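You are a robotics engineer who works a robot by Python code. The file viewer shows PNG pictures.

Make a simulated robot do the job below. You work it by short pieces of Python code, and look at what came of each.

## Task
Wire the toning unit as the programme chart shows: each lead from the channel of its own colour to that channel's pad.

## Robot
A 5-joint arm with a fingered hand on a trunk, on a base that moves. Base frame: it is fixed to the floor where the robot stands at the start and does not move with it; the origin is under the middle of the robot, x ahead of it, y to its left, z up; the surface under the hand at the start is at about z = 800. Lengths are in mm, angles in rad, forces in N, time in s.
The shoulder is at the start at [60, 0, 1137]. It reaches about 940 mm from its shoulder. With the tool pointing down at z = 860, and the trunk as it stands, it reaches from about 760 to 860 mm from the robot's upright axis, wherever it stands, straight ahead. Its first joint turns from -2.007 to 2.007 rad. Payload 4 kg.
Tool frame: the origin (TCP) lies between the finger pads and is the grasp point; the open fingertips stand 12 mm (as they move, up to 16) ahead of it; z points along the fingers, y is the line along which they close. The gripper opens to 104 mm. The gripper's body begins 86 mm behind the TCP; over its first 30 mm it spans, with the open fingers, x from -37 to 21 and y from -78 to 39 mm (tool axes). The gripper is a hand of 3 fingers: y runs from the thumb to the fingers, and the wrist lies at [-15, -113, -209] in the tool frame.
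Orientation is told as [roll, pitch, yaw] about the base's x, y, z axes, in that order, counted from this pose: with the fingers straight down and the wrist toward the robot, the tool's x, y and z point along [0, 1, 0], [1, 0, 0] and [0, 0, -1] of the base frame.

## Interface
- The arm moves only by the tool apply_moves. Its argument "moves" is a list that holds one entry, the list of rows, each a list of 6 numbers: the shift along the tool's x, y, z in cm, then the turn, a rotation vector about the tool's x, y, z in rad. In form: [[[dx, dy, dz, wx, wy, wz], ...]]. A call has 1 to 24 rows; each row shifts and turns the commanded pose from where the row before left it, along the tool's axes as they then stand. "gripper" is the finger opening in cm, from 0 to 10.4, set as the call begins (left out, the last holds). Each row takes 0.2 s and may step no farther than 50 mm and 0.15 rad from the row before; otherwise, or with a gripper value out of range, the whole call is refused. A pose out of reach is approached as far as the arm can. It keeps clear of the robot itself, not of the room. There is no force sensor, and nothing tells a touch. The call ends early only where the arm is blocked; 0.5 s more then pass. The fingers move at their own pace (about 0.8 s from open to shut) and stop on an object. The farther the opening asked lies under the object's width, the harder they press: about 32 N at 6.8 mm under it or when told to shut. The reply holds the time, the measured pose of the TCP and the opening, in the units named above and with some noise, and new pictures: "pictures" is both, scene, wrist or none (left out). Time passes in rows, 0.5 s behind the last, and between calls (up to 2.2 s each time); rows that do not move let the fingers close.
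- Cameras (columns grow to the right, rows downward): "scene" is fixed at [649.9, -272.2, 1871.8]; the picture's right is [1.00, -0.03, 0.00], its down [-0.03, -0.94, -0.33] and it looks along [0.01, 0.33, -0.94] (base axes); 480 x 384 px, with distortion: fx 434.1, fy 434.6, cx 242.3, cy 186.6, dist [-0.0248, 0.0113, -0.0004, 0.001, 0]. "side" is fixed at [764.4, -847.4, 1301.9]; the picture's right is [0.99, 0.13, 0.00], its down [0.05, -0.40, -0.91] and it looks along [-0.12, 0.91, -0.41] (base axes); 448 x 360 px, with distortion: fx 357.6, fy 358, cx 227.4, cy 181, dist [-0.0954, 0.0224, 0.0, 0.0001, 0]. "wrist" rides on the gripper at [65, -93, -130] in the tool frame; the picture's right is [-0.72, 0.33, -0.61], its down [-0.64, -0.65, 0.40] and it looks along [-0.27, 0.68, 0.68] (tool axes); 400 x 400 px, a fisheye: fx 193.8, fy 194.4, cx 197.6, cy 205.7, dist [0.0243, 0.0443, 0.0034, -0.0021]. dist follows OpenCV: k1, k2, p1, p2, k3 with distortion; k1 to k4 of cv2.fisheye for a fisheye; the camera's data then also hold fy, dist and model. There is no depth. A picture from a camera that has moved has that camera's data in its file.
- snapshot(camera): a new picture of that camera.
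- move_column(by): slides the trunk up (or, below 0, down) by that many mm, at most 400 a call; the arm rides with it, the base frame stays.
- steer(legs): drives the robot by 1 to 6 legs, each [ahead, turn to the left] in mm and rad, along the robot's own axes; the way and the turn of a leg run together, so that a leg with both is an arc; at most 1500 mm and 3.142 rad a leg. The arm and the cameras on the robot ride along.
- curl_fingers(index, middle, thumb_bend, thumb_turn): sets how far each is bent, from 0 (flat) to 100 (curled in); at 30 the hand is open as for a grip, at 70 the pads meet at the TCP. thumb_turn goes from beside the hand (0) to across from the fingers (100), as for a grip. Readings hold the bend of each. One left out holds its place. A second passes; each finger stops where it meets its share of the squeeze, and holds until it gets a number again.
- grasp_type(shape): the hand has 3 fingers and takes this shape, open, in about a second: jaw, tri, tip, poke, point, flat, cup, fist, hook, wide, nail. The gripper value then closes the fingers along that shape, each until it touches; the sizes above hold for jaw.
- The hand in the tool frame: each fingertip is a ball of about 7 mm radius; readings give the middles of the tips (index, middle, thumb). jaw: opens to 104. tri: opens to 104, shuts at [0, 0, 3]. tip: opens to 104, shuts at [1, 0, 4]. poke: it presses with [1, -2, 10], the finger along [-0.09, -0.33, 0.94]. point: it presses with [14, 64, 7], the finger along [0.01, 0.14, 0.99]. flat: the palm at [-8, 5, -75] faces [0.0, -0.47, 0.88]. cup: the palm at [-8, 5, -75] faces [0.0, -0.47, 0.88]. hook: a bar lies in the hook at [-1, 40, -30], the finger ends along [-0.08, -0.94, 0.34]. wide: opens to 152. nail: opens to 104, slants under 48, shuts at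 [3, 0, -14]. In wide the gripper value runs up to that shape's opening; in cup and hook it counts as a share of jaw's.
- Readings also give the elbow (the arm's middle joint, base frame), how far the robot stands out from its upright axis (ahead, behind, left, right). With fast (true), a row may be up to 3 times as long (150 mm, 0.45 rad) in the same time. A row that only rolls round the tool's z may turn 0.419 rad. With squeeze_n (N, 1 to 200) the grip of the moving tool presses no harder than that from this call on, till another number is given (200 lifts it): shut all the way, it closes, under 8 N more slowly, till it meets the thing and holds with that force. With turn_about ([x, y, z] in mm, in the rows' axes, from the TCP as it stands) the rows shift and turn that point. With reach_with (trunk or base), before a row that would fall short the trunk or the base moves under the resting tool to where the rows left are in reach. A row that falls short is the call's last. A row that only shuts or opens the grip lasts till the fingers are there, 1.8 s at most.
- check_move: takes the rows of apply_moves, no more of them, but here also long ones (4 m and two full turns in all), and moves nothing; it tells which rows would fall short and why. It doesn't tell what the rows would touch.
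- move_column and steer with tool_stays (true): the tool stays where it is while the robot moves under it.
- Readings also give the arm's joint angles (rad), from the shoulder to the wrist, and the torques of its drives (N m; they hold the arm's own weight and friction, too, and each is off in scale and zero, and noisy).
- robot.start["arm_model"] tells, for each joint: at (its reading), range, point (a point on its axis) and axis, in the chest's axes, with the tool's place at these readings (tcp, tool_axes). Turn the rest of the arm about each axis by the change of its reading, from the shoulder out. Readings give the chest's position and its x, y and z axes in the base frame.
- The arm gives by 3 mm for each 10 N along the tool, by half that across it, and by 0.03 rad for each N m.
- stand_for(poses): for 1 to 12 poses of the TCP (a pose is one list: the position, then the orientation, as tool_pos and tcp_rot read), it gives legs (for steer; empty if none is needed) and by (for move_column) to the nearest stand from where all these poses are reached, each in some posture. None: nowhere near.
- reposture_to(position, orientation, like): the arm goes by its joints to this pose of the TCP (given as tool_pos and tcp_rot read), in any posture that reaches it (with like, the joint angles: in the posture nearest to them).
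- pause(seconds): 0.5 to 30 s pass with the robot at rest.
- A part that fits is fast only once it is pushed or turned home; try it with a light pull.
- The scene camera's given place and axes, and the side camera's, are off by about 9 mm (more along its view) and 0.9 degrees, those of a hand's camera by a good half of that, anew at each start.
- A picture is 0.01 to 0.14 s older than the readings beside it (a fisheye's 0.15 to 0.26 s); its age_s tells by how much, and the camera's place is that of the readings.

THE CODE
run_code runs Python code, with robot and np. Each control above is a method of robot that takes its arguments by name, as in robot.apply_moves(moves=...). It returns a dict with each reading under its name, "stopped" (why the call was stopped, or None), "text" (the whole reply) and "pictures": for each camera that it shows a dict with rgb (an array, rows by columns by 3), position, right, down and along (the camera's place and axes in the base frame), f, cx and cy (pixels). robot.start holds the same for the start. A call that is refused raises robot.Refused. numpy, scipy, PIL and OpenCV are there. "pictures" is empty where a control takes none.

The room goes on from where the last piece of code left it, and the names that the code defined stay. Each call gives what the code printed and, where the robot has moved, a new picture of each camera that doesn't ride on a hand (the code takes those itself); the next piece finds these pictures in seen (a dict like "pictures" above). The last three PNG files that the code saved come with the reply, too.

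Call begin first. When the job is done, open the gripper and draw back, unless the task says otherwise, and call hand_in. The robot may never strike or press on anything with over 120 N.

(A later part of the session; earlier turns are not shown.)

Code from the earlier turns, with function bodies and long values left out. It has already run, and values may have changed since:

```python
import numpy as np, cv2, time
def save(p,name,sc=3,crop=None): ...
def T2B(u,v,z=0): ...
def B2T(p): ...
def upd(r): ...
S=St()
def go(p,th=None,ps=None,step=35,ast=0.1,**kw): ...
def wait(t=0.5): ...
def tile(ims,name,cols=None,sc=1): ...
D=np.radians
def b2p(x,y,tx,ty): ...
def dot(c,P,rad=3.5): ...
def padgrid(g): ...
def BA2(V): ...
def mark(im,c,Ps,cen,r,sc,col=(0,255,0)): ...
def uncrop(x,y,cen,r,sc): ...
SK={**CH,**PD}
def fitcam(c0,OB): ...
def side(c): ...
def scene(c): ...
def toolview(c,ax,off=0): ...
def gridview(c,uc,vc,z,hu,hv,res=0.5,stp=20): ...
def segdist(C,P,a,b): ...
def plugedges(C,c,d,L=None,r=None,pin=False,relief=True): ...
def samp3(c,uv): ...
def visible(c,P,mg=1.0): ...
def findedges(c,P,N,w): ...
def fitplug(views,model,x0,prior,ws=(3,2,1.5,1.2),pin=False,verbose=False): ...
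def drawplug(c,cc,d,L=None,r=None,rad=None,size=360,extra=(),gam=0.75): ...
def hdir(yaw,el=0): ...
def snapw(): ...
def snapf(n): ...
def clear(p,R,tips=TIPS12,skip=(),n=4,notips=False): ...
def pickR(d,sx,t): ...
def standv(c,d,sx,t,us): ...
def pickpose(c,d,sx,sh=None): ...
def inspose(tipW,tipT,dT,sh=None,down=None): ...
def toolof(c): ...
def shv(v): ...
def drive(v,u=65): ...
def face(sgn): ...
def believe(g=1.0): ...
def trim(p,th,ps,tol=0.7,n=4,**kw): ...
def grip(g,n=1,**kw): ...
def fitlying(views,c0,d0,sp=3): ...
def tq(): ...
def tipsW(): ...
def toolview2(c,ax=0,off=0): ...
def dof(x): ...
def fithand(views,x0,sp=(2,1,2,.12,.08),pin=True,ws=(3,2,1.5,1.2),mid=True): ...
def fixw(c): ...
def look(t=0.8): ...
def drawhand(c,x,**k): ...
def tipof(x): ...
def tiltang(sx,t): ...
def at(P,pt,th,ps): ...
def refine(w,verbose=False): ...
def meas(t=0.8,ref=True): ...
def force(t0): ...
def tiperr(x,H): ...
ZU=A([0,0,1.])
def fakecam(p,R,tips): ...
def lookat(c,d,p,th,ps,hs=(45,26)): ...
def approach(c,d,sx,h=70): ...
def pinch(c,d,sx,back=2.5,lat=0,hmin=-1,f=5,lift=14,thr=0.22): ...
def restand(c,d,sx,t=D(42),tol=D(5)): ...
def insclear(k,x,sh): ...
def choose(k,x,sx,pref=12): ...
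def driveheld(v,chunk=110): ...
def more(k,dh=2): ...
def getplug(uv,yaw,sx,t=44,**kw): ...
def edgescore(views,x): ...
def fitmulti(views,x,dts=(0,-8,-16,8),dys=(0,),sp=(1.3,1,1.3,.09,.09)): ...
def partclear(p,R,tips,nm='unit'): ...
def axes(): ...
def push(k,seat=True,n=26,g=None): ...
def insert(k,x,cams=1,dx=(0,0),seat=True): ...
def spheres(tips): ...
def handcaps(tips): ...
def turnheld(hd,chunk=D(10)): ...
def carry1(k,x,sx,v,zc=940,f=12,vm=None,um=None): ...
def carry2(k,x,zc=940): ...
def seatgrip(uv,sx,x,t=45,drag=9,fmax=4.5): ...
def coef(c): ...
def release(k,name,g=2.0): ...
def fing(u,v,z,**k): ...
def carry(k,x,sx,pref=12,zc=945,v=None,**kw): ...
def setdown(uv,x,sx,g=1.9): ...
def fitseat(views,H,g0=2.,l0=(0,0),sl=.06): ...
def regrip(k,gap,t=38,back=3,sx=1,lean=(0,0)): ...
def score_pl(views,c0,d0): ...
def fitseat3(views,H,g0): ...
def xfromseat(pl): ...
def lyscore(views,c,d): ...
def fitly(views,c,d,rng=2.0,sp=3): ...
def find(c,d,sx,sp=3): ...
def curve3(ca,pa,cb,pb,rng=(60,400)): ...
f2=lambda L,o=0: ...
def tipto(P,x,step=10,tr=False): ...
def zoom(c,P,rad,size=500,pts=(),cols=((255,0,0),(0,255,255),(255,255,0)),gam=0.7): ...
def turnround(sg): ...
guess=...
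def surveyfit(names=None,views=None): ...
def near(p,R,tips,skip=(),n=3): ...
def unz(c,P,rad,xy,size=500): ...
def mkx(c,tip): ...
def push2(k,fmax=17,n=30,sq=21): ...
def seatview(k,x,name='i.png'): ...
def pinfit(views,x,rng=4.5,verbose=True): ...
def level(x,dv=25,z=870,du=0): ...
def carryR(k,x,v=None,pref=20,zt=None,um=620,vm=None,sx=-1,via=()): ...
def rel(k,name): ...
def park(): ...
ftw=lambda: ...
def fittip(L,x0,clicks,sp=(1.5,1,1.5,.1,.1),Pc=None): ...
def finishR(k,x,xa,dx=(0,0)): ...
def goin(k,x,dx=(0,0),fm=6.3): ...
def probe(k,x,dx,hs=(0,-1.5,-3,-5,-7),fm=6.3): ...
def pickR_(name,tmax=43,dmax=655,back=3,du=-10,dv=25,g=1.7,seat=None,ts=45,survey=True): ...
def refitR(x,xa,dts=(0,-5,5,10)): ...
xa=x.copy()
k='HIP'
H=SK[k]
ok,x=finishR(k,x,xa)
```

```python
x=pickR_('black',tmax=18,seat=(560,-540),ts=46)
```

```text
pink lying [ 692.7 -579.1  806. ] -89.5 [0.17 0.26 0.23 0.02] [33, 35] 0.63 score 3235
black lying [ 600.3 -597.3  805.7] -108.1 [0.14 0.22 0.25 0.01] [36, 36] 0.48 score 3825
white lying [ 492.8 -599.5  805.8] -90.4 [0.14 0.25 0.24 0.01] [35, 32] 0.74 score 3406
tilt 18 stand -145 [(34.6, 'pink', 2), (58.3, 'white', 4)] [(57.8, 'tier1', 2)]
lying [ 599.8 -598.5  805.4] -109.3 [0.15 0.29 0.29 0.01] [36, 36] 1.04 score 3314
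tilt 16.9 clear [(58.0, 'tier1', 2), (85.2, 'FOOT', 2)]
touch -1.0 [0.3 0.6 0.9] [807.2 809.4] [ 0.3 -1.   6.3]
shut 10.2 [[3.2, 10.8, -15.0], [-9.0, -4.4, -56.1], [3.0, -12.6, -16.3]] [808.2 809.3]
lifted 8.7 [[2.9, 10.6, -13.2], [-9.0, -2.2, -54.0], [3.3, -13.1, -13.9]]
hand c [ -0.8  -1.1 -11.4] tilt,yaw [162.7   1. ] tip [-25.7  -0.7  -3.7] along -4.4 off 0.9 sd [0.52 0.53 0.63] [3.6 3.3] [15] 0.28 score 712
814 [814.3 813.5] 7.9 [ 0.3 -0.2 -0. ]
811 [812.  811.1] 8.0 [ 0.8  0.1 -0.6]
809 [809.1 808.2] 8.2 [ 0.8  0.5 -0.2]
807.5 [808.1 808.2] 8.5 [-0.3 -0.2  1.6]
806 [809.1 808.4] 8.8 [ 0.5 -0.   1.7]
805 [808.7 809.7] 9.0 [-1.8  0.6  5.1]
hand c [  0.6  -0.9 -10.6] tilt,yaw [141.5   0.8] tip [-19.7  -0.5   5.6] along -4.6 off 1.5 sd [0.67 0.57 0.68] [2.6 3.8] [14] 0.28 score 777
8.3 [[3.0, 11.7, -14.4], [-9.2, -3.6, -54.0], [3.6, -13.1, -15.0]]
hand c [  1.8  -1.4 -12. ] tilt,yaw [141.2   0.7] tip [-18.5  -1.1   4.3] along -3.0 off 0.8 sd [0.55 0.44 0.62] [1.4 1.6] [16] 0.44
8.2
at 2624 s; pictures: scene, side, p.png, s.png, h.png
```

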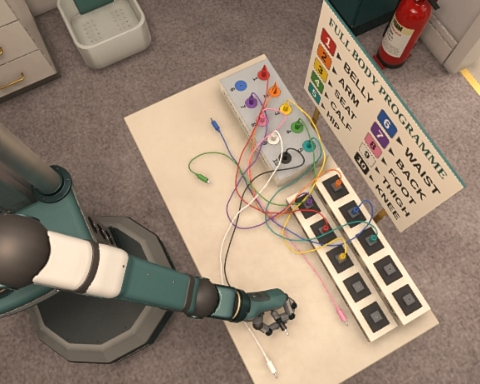

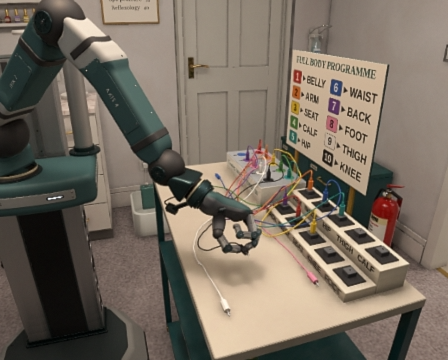

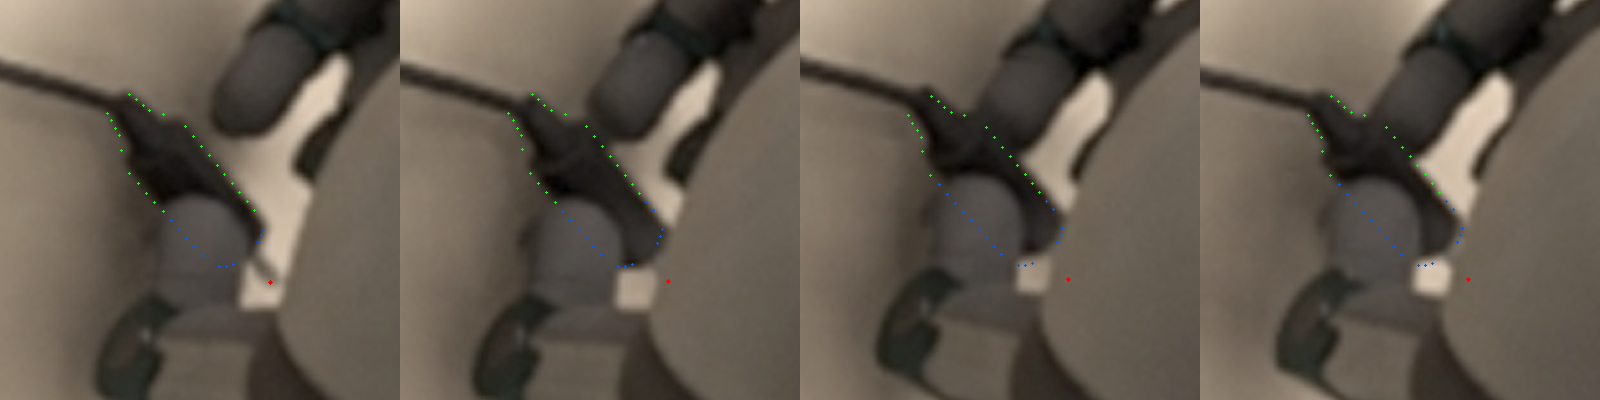

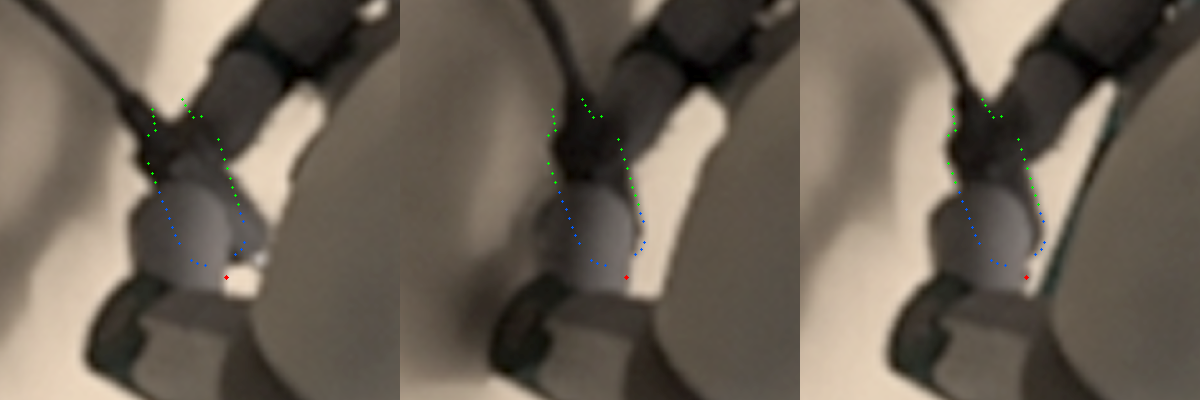

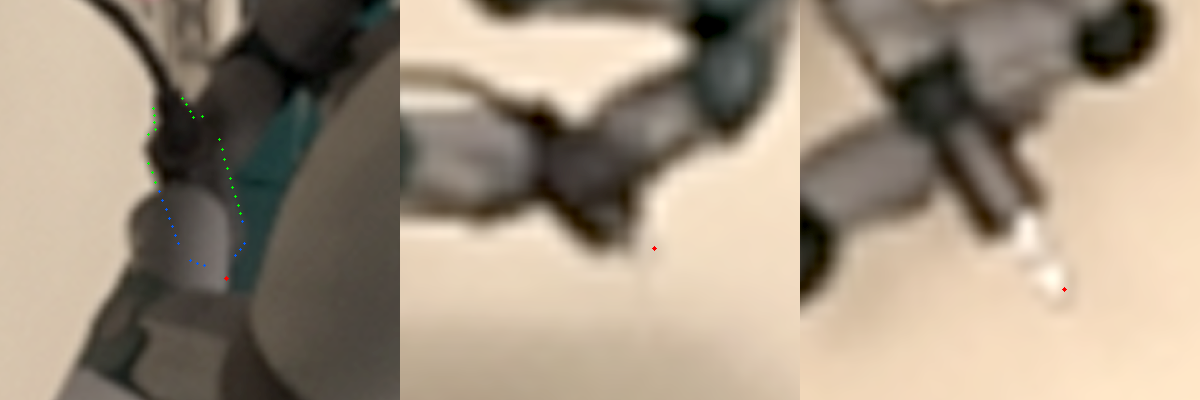

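```python
x=fittip(S.Lh,x,{2:(259,297)})
xa=x.copy(); k='KNEE'; H=SK[k]
x1=carryR(k,x,zt=915); x=refitR(x,xa)
tile([drawhand(S.w,x,extra=[H],size=500),zoom(S.w,S.mp+S.mR@x[:3],30,500)],'i.png')
```

```text
c [  1.2  -1.7 -11.8] [142.6  -1.8] tip [-19.4  -2.5   4. ] along -3.5 off 0.7 546 0.32
stand v -144 az 30 (20.0, 'tier1', 8) 605
[(47.5, 'plugSEAT', 4), (52.5, 'tier2', 0)]
[-0.326 -0.17  -0.028]
refine ['THIGH', 'CALF'] [-0.41  0.32 -0.7 ] 0.8
hand c [  1.6  -1.4 -11.6] tilt,yaw [141.1  -0.7] tip [-18.6  -1.8   4.7] along -3.3 off 1.0 sd [0.31 0.27 0.36] [0.7 0.9] [18, 14, 21, 13] 0.59
8.2 [-0.4 -0.1 12. ] [ 0.7 -0.6 12.3] (19.7, 'tier1', 8)
hand c [  1.4  -1.7 -11.9] tilt,yaw [141.6  -1.6] tip [-19.   -2.4   4.3] along -3.3 off 1.5 sd [0.37 0.25 0.36] [0.8 0.7] [20] 0.6
at 2640 s; pictures: scene, side, h.png, i.png
```

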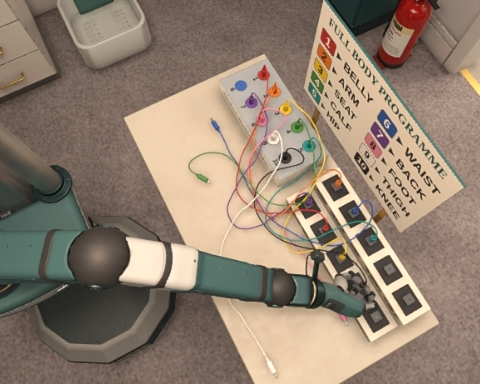

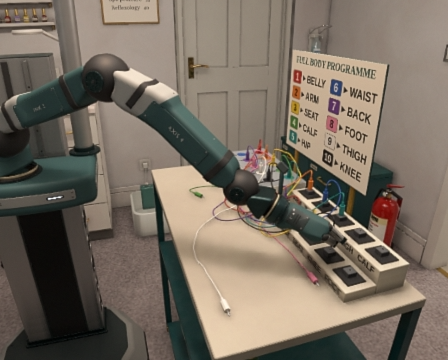

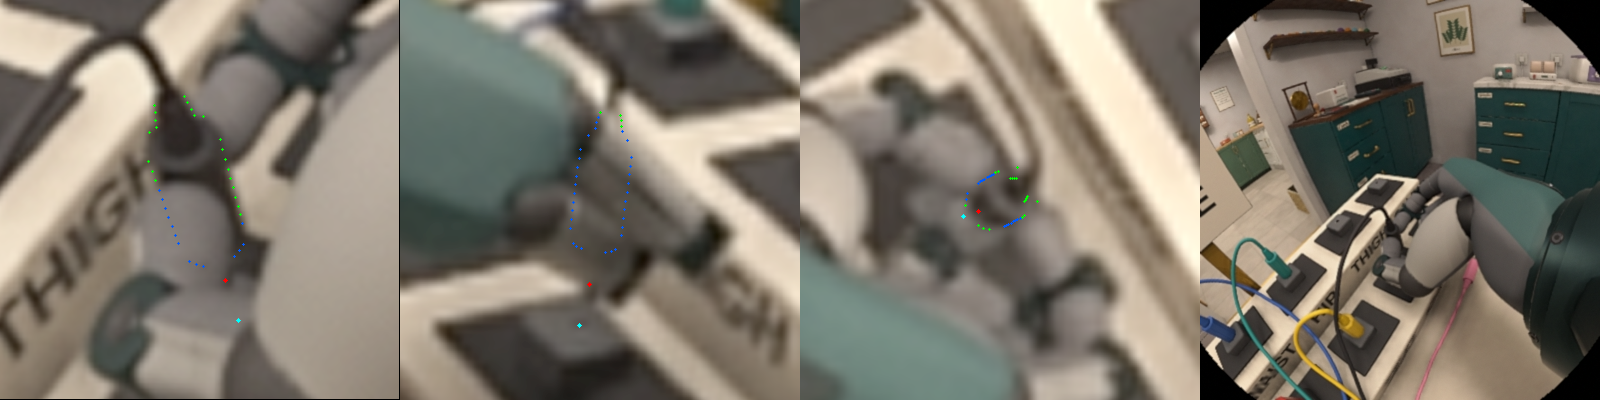

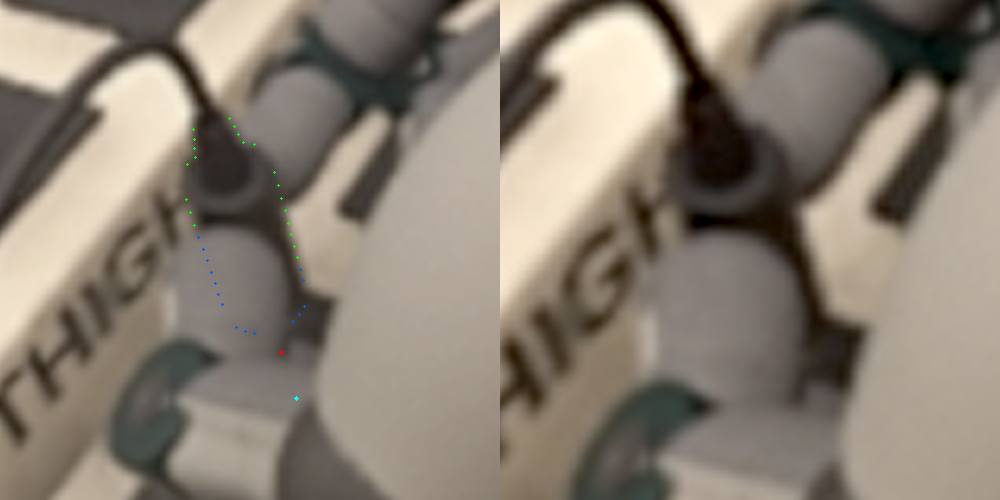

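```python
xa[4]=D(-1.0); ok,x=finishR(k,x,xa); print(ok)
if ok: rel(k,'black')
```

```text
hand c [  1.5  -1.6 -11.5] tilt,yaw [142.1  -1. ] tip [-19.   -2.    4.5] along -3.2 off 1.5 sd [0.35 0.25 0.35] [0.7 0.7] [20] 0.59
[0.292 0.391 0.493]
hand c [  1.6  -1.5 -11.5] tilt,yaw [142.4  -1. ] tip [-19.   -2.    4.4] along -3.2 off 1.5 sd [0.4  0.25 0.36] [0.8 0.7] [18] 0.71
hover [-0.4 -0.4  3.3]
nudged [-1.   0.6  1.4] [ 0.8 -0.5  0.9]
0 [ 0.6 -0.2  0.5] 7.6 [-0.3 -0.2  1.8]
-1.5 [ 0.6 -0.2 -1.9] 7.7 [-0.4 -0.2  0.2]
-3 [ 0.5 -0.3 -2.4] 7.7 [-1.  -0.2  2.1]
-5 [ 0.6 -0.3 -3.6] 7.6 [-1.  -0.5  3.5]
-7 [ 0.9 -0.7 -6.4] 7.6 [-2.  -0.2  3.5]
hand c [  1.6  -1.1 -11.8] tilt,yaw [143.9  -0.4] tip [-19.4  -1.3   3.5] along -2.9 off 0.8 sd [0.56 0.57 0.74] [2.3 3. ] [20] 0.56
[-0.1 -0.5 -7.3] 7.1 [-2.4  0.5  5.7]
[-0.  -0.2 -8.2] 7.1 [-2.9  0.1  7.9]
[-0.1 -1.  -9.3] 7.4 [-4.   0.   9.1]
[-1.  -0.2 -9.1] 7.5 [-4.4 -0.7 12.3]
[ -0.7  -0.2 -11.8] 7.6 [-4.  -1.4 10.5]
[ -0.3   0.1 -13.2] 7.7 [-3.  -1.7 10.3]
[ -0.3   0.1 -13.6] 7.7 [-3.8 -1.9 12.6]
[  0.2  -0.1 -14.2] 7.7 [-4.6 -1.8 14.7]
[ -0.1  -0.2 -14.3] 7.8 [-3.8 -1.4 16.6]
[ -0.2  -0.1 -14.5] 7.9 [-6.8 -1.4 21.4]
HOME
  gap 0.5 (sd 0.7) lean [-2.2  1.3] [20, 14] 0.64
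True
eased [ 1.9 -1.4  0.1]
open 19.9 [ 0.3 -0.2 -0.1]
way out (8, 3)
  gap 1.3 (sd 1.3) lean [-2.5  3.2] [24, 13] 0.8
  gap 0.1 (sd 0.3) lean [0.5 2.9] [15, 36, 32] 0.64
at 2676 s; pictures: scene, side, i.png, r.png
```

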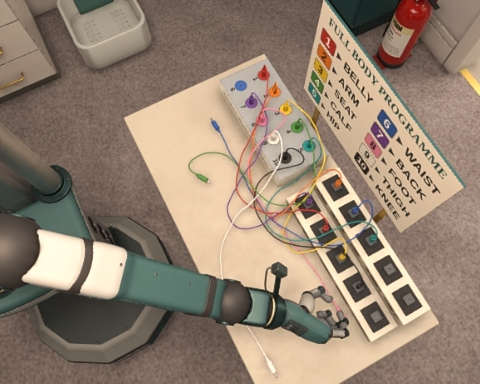

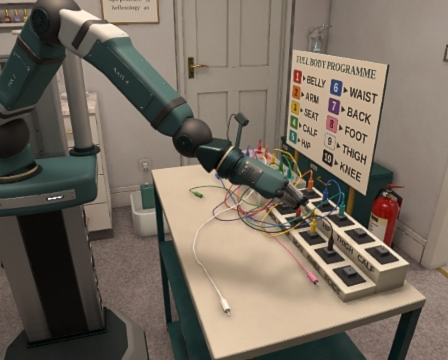

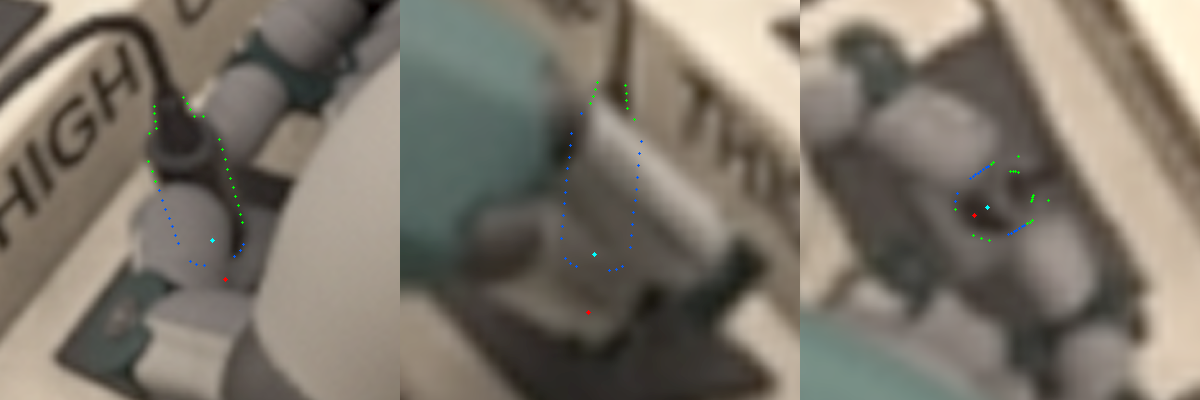

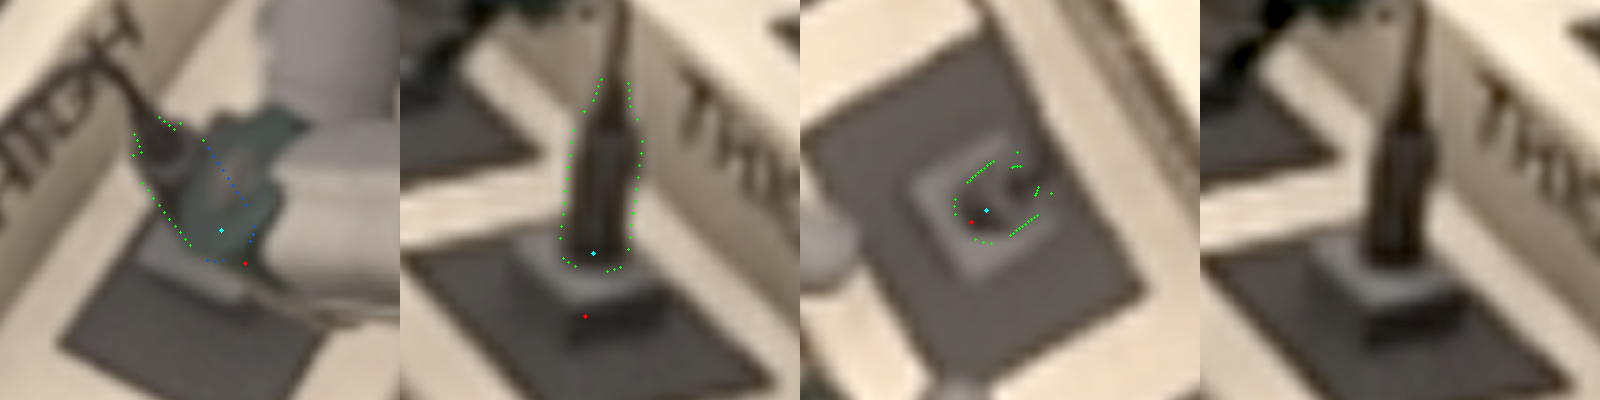

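```python
sd,sc=park(); surveyfit(views=[sd,sc]); save(gridview(sc,700,-370,806,200,340,0.6,50),'c.png',1)
drive(-480)
upd(robot.grasp_type(shape='poke')); FTs=[]
for i in range(4): wait(.5); FTs.append(S.r['fingertips'][0])
FT=np.mean(FTs,0); print(FT)
th,ps=D(55),0.
ftw=lambda: B2T(S.mp+S.mR@FT).round(1)
def ftrim(u,v,z,**k): return trim(at(T2B(u,v,z),FT,th,ps),th,ps,**k)
go(at(T2B(640,-570,960),FT,th,ps),th,ps,step=25); go(at(T2B(700,-577,870),FT,th,ps),th,ps,step=15)
print(ftrim(706.5,-577,838,step=8,n=3),ftw()); La=look(.5)
tile([zoom(c_,T2B(705,-577,825),r_,450,[T2B(716.5,-577,828),S.mp+S.mR@FT]) for c_,r_ in zip(La,(70,35,35))],'h.png',3)
```

```text
pink lying [ 692.8 -579.1  806. ] -89.7 [0.17 0.26 0.24 0.02] [33, 35] 0.65 score 3234
white lying [ 492.8 -599.5  805.8] -89.9 [0.14 0.25 0.24 0.01] [35, 34] 0.76 score 3444
[2.2 1.1 3.2]
[ 0.262  0.054 -0.53 ] [ 706.7 -576.9  837.5]
at 2695 s; pictures: scene, side, c.png, h.png
```

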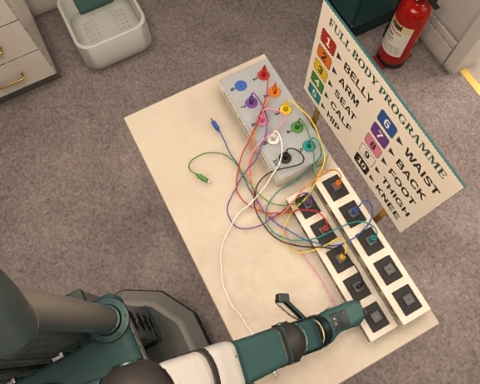

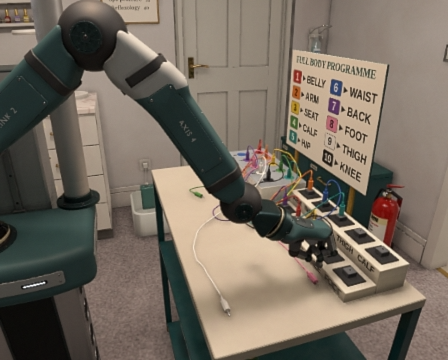

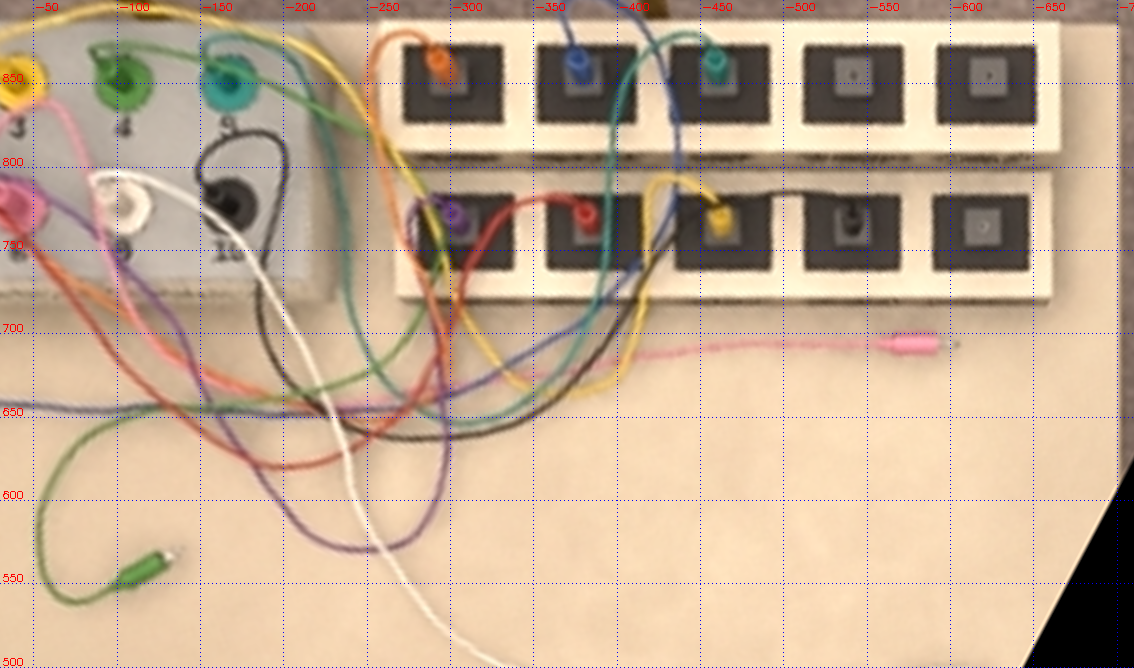

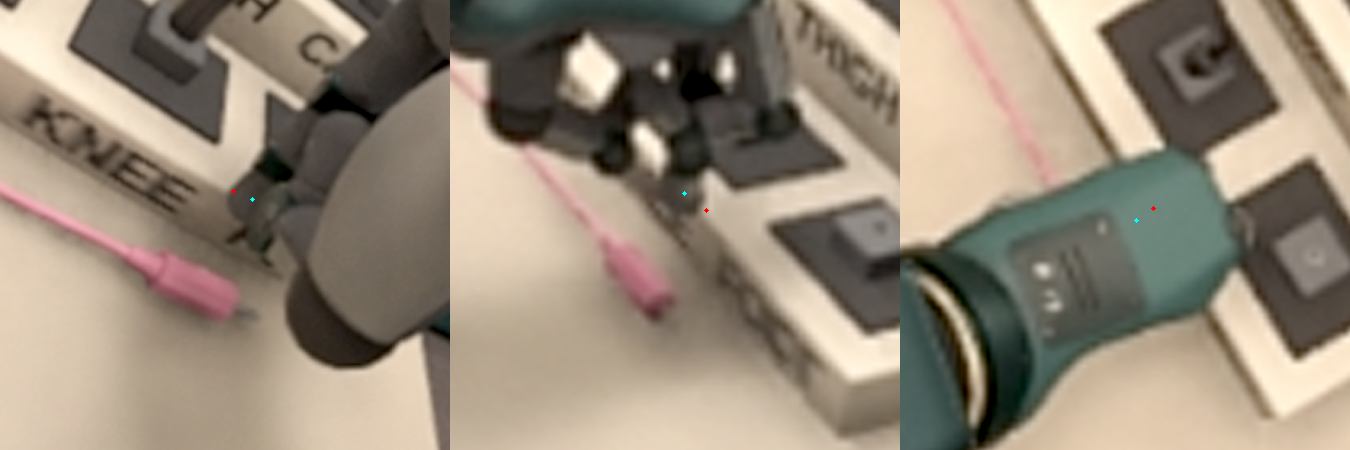

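```python
meas(.5); t0=tq()
for z in (828,821,817,814,812):
    fing(706,-578,z,step=3); meas(.5); F=force(t0); print(z,ftw(),F)
    if F[2]>2.5: break
zz=z+(1 if F[2]>2.5 else 0)
fing(696,-578,zz,step=3); fing(686,-577,811,step=3); meas(.5); print(ftw(),force(t0)); La=look(.5)
fing(655,-574,809.5,step=4); meas(.5); print(ftw()); Lb=look(.5)
fing(662,-574,815,step=5); fing(662,-560,880,step=15); Lc=look(.5)
tile([zoom(L_[1],T2B(680,-577,810),35,400) for L_ in (La,Lb,Lc)]+[zoom(Lc[0],T2B(650,-577,810),70,400)],'h.png',4)
```

```text
828 [ 706.  -578.8  827.2] [ 2.   0.1 -1.9]
821 [ 707.1 -578.1  819.5] [ 1.6 -0.  -1.4]
817 [ 705.8 -578.   815.5] [ 2.   0.1 -1.9]
814 [ 706.6 -578.5  811.3] [ 1.9  0.2 -1.7]
812 [ 706.5 -578.3  811.2] [ 1.9  0.  -1.7]
[ 687.  -577.9  810.8] [ 1.2  0.  -0.7]
[ 656.7 -574.7  808.3]
at 2712 s; pictures: scene, side, h.png
```

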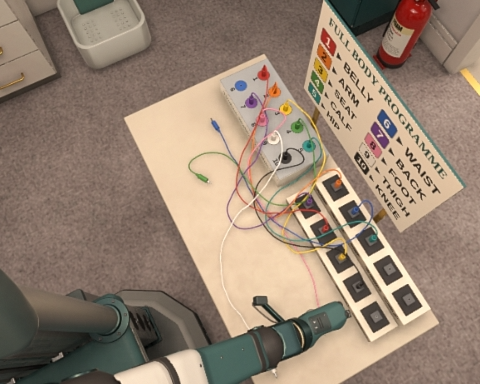

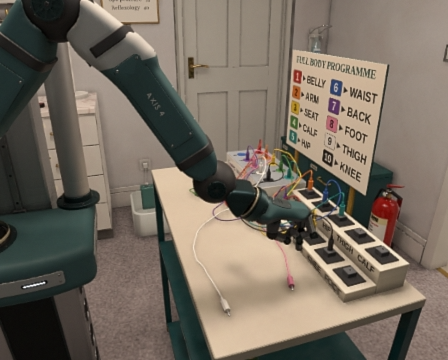

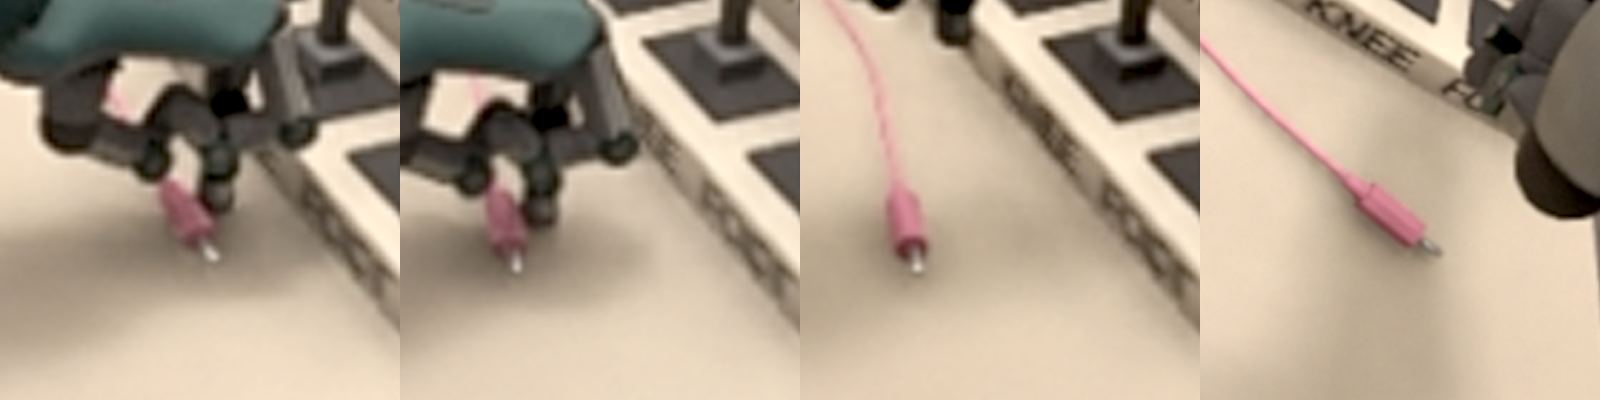

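```python
fing(640,-560,940,step=20); upd(robot.grasp_type(shape='nail')); grip(1.8,3,squeeze_n=5)
guess['pink']=(644,-576,-108); surveyfit(['pink'],Lc[:2])
x=pickR_('pink',tmax=18,seat=(615,-540),ts=46)
```

```text
pink lying [ 643.4 -575.8  806.5] -110.4 [0.18 0.21 0.21 0.01] [34, 32] 0.87 score 2593
pink lying [ 643.6 -574.3  805.7] -110.7 [0.18 0.25 0.26 0.01] [32, 36] 0.84 score 3107
white lying [ 492.8 -599.4  805.8] -91.1 [0.15 0.26 0.24 0.01] [35, 33] 0.79 score 3354
tilt 16 stand -82 [(105.6, 'white', 4)] [(15.0, 'tier1', 2)]
lying [ 643.7 -575.1  805.9] -113.7 [0.17 0.32 0.29 0.01] [25, 34] 0.81 score 1839
tilt 13.4 clear [(15.1, 'tier1', 2), (46.6, 'FOOT', 2)]
touch -2.0 [1.1 0.1 0.4] [807.5 807.9] [-0.3 -1.7  5.2]
shut 9.4 [[2.7, 11.1, -13.9], [-7.9, -5.2, -53.2], [3.5, -12.8, -16.2]] [806.6 808.5]
lifted 7.9 [[3.6, 11.6, -13.2], [-8.8, -2.8, -54.3], [2.7, -12.7, -15.3]]
hand c [ -0.7  -0.6 -11.4] tilt,yaw [163.6   1.3] tip [-25.6  -0.   -4. ] along -4.5 off 1.7 sd [0.81 0.51 0.62] [3.6 3.3] [20] 0.45 score 682
814 [813.1 812.9] 7.7 [0.3 0.1 0.1]
811 [809.8 809.7] 7.8 [-1.1  0.   1.2]
809 [808.  807.9] 7.8 [-1.  -0.1  1.1]
807.5 [806.7 809.2] 8.5 [-0.   0.2  2.5]
806 [807.4 809.8] 8.3 [-2.3  0.3  4.7]
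hand c [  1.5  -1.3 -12.1] tilt,yaw [139.5   5.1] tip [-18.3   1.1   4.7] along -2.9 off 1.3 sd [0.65 0.55 0.68] [2.6 3.7] [21] 0.7 score 914
8.3 [[2.6, 10.0, -14.4], [-8.5, -2.9, -54.2], [3.0, -12.8, -15.4]]
hand c [  1.1  -1.5 -12.5] tilt,yaw [143.2   0.8] tip [-19.7  -1.1   3.1] along -2.7 off 0.3 sd [0.59 0.43 0.56] [1.3 1.6] [20] 0.45
8.2
at 2766 s; pictures: scene, side, p.png, s.png, h.png
```

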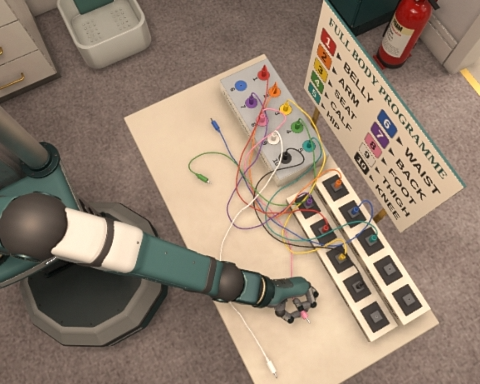

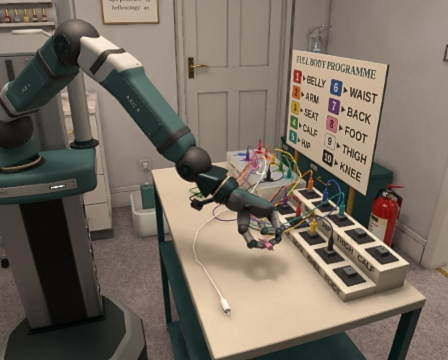

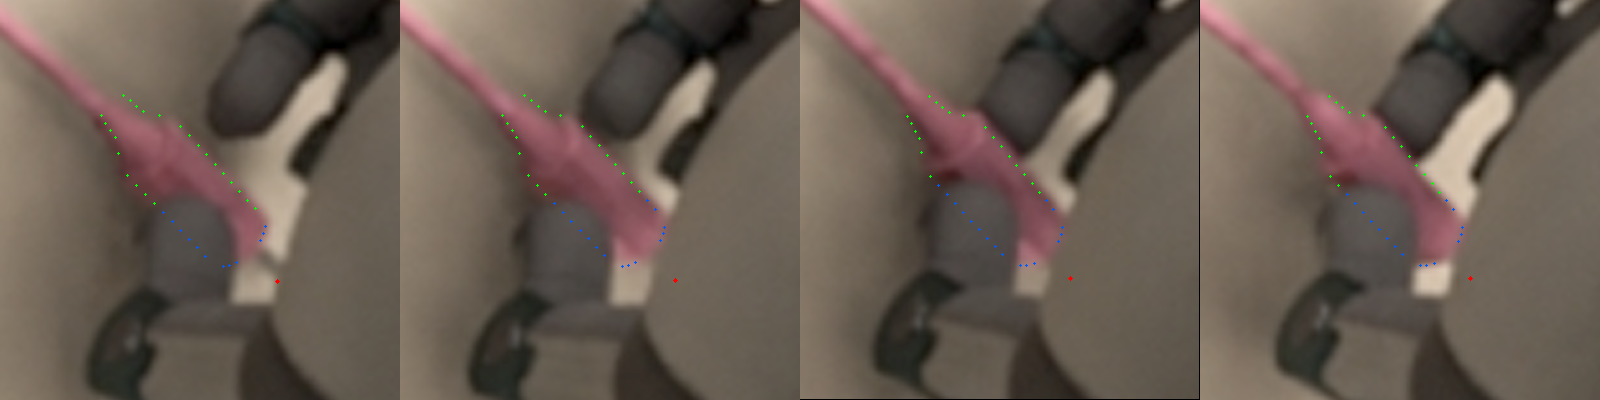

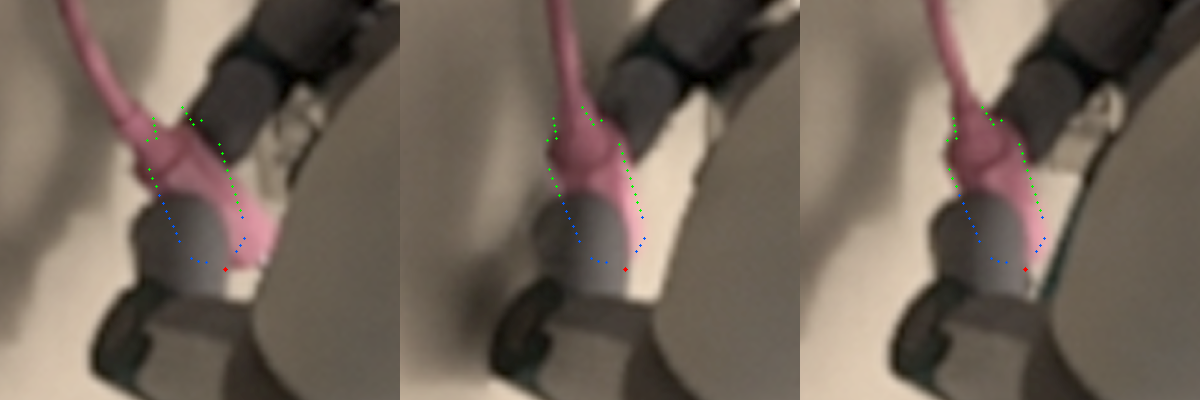

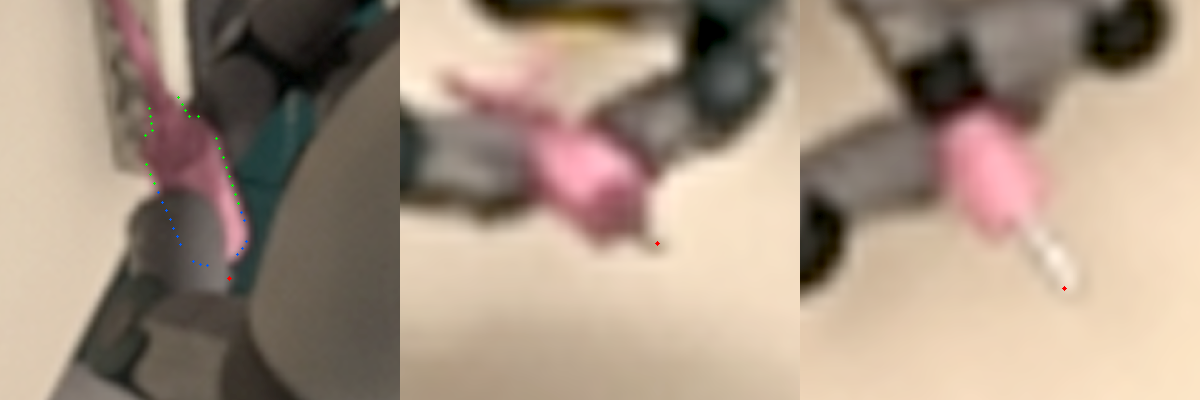

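```python
x=fittip(S.Lh,x,{1:(255,246),2:(271,286)})
xa=x.copy(); k='FOOT'; H=SK[k]; v=choose(k,x,-1,20); grip(0,1,squeeze_n=14)
print(tipto(T2B(620,-490,865),x,12)); driveheld(v)
print(tipto(T2B(670,-540,862),x,10)); meas(); t0=tq(); x1=refitR(x,xa)
print(tipto(T2B(690,-590,862),x,8)); La=look(); print(force(t0),S.r['width']); x1=refitR(x1,xa)
save(gridview(La[2],700,-330,806,200,360,0.6,50),'c.png',1); save(La[1],'b.png',4,crop=(190,130,380,310)); save(La[0],'w.png',2)
```

```text
c [  1.   -1.5 -12.5] [142.4   1.7] tip [-19.5  -0.7   3.4] along -2.8 off 0.3 874 0.63
stand v -351 az 21 (17.7, 'tier1', 8) 554
[(83.2, 'table', 8), (108.8, 'tier1', 0)]
[(66.5, 'tier1', 1), (69.7, 'plugKNEE', 1)]
hand c [  1.6  -1.7 -11.8] tilt,yaw [143.7   1.8] tip [-19.4  -0.8   3.6] along -3.1 off 1.3 sd [0.38 0.25 0.35] [0.9 0.7] [21] 0.69
[(59.3, 'tier1', 1), (60.6, 'FOOT', 1)]
[ 0.5  0.2 -0.9] 7.2
hand c [  1.7  -1.6 -11.5] tilt,yaw [143.8   1.8] tip [-19.3  -0.8   3.9] along -3.2 off 1.7 sd [0.35 0.25 0.34] [0.8 0.7] [22] 0.66
at 2789 s; pictures: scene, side, c.png, b.png, w.png
```

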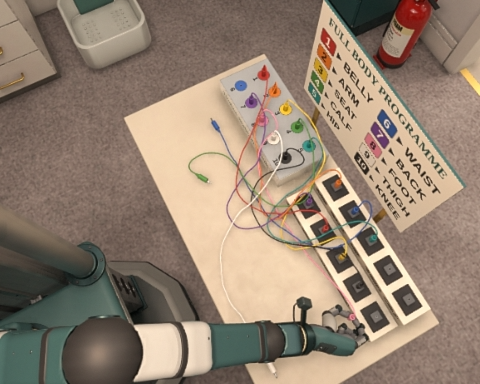

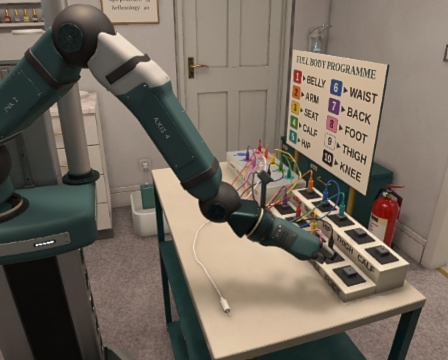

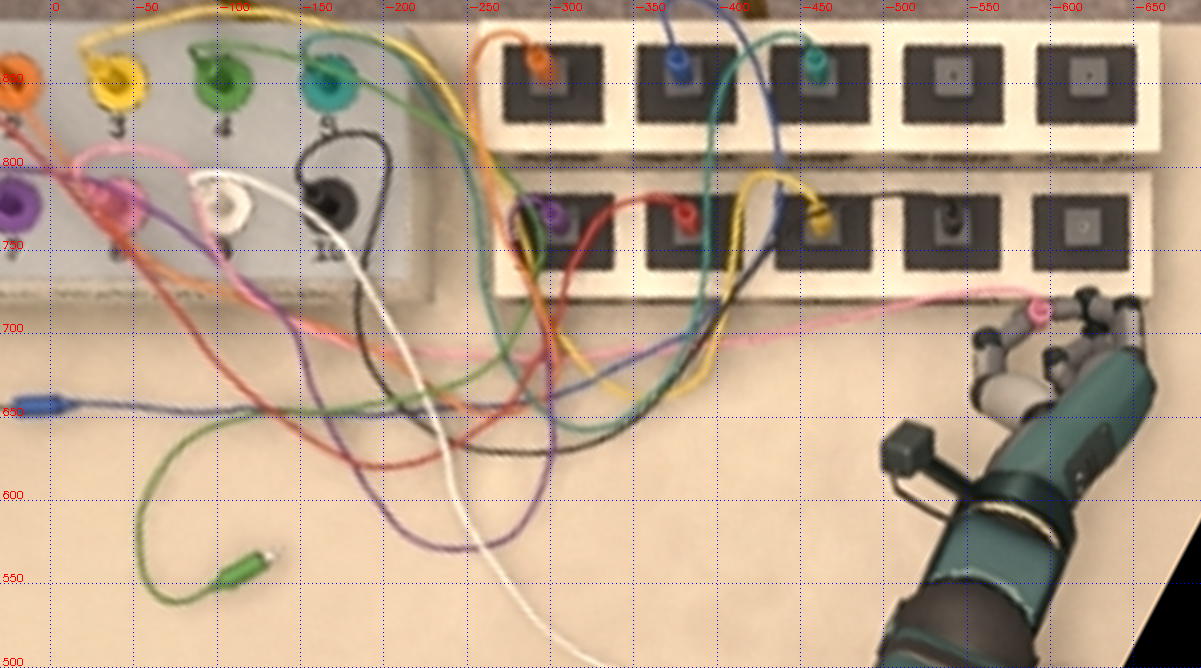

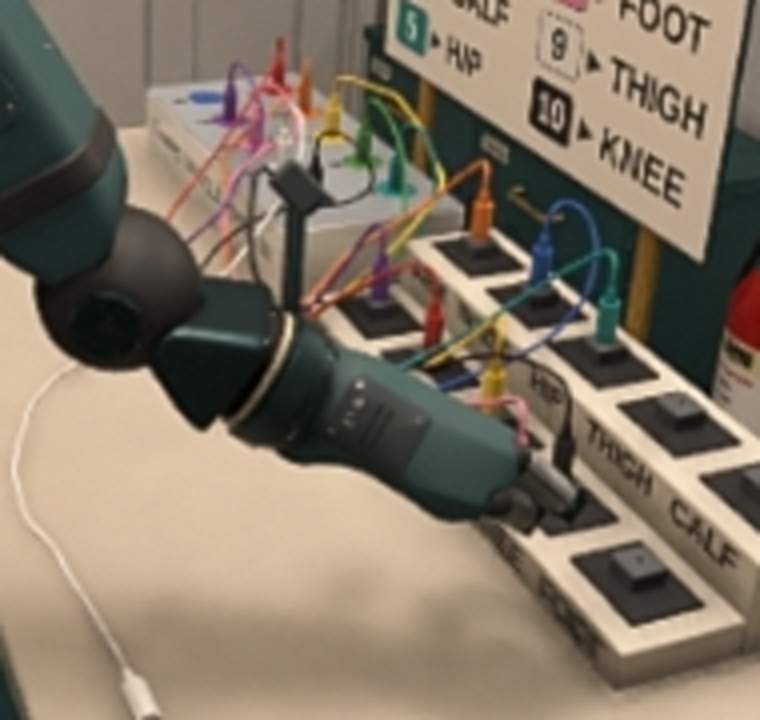

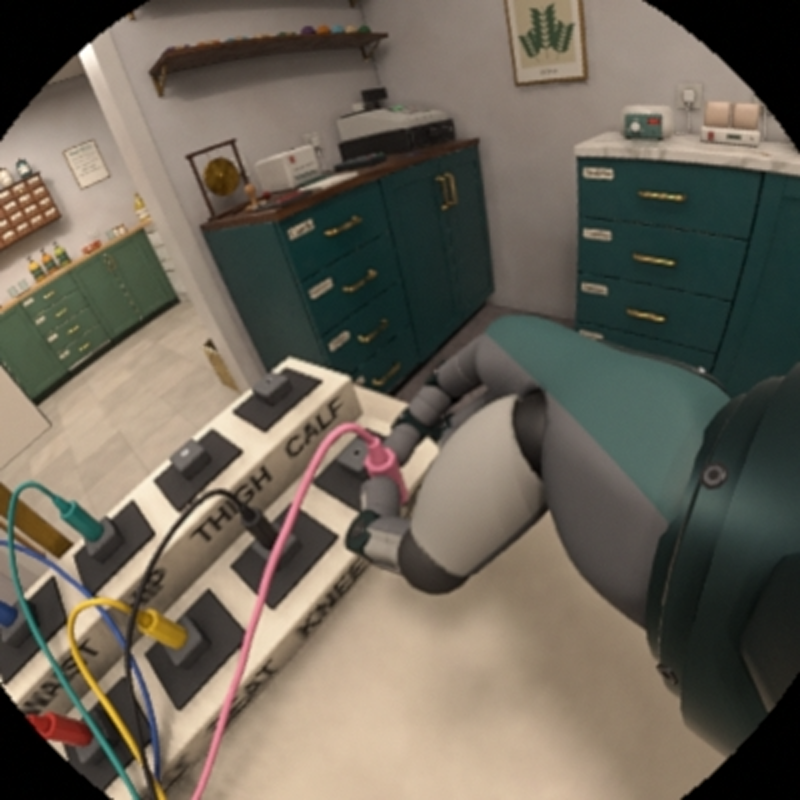

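```python
x=x1
for P in (T2B(715,-600,858),T2B(738,-610,855),H+11*ZU):
    tipto(P,x,6); meas(.6); F=force(t0); x=refitR(x,xa); print(tiperr(x,H),F,S.r['width'])
    if abs(x[3]-xa[3])>D(10) or S.r['width']<5.5: print('pulled'); break
La=look(.5)
save(gridview(La[2],700,-330,806,200,360,0.6,50),'c.png',1); save(La[1],'b.png',4,crop=(190,130,380,310)); tile([drawhand(S.w,x,extra=[H],size=400),S.w['rgb']],'w.png',sc=1.5)
```

```text
hand c [  1.3  -1.5 -11.7] tilt,yaw [144.8   1.8] tip [-19.9  -0.6   3.3] along -3.3 off 1.3 sd [0.36 0.25 0.33] [0.8 0.7] [21] 0.67
[-38.7  17.3  16.1] [ 1.6  0.3 -1.9] 7.2
hand c [  1.4  -1.5 -11.8] tilt,yaw [145.2   1.7] tip [-19.9  -0.7   3. ] along -3.2 off 1.3 sd [0.37 0.25 0.34] [0.9 0.7] [19] 0.63
[-15.2   8.3  13.1] [ 2.4  0.1 -2.5] 7.2
hand c [  1.5  -1.6 -11.5] tilt,yaw [143.9   1.7] tip [-19.5  -0.8   3.8] along -3.3 off 1.5 sd [0.36 0.25 0.34] [0.8 0.7] [22] 0.63
[ 1.8  0.9 10.2] [ 5.2  0.3 -4.2] 7.2
at 2796 s; pictures: scene, side, c.png, b.png, w.png
```

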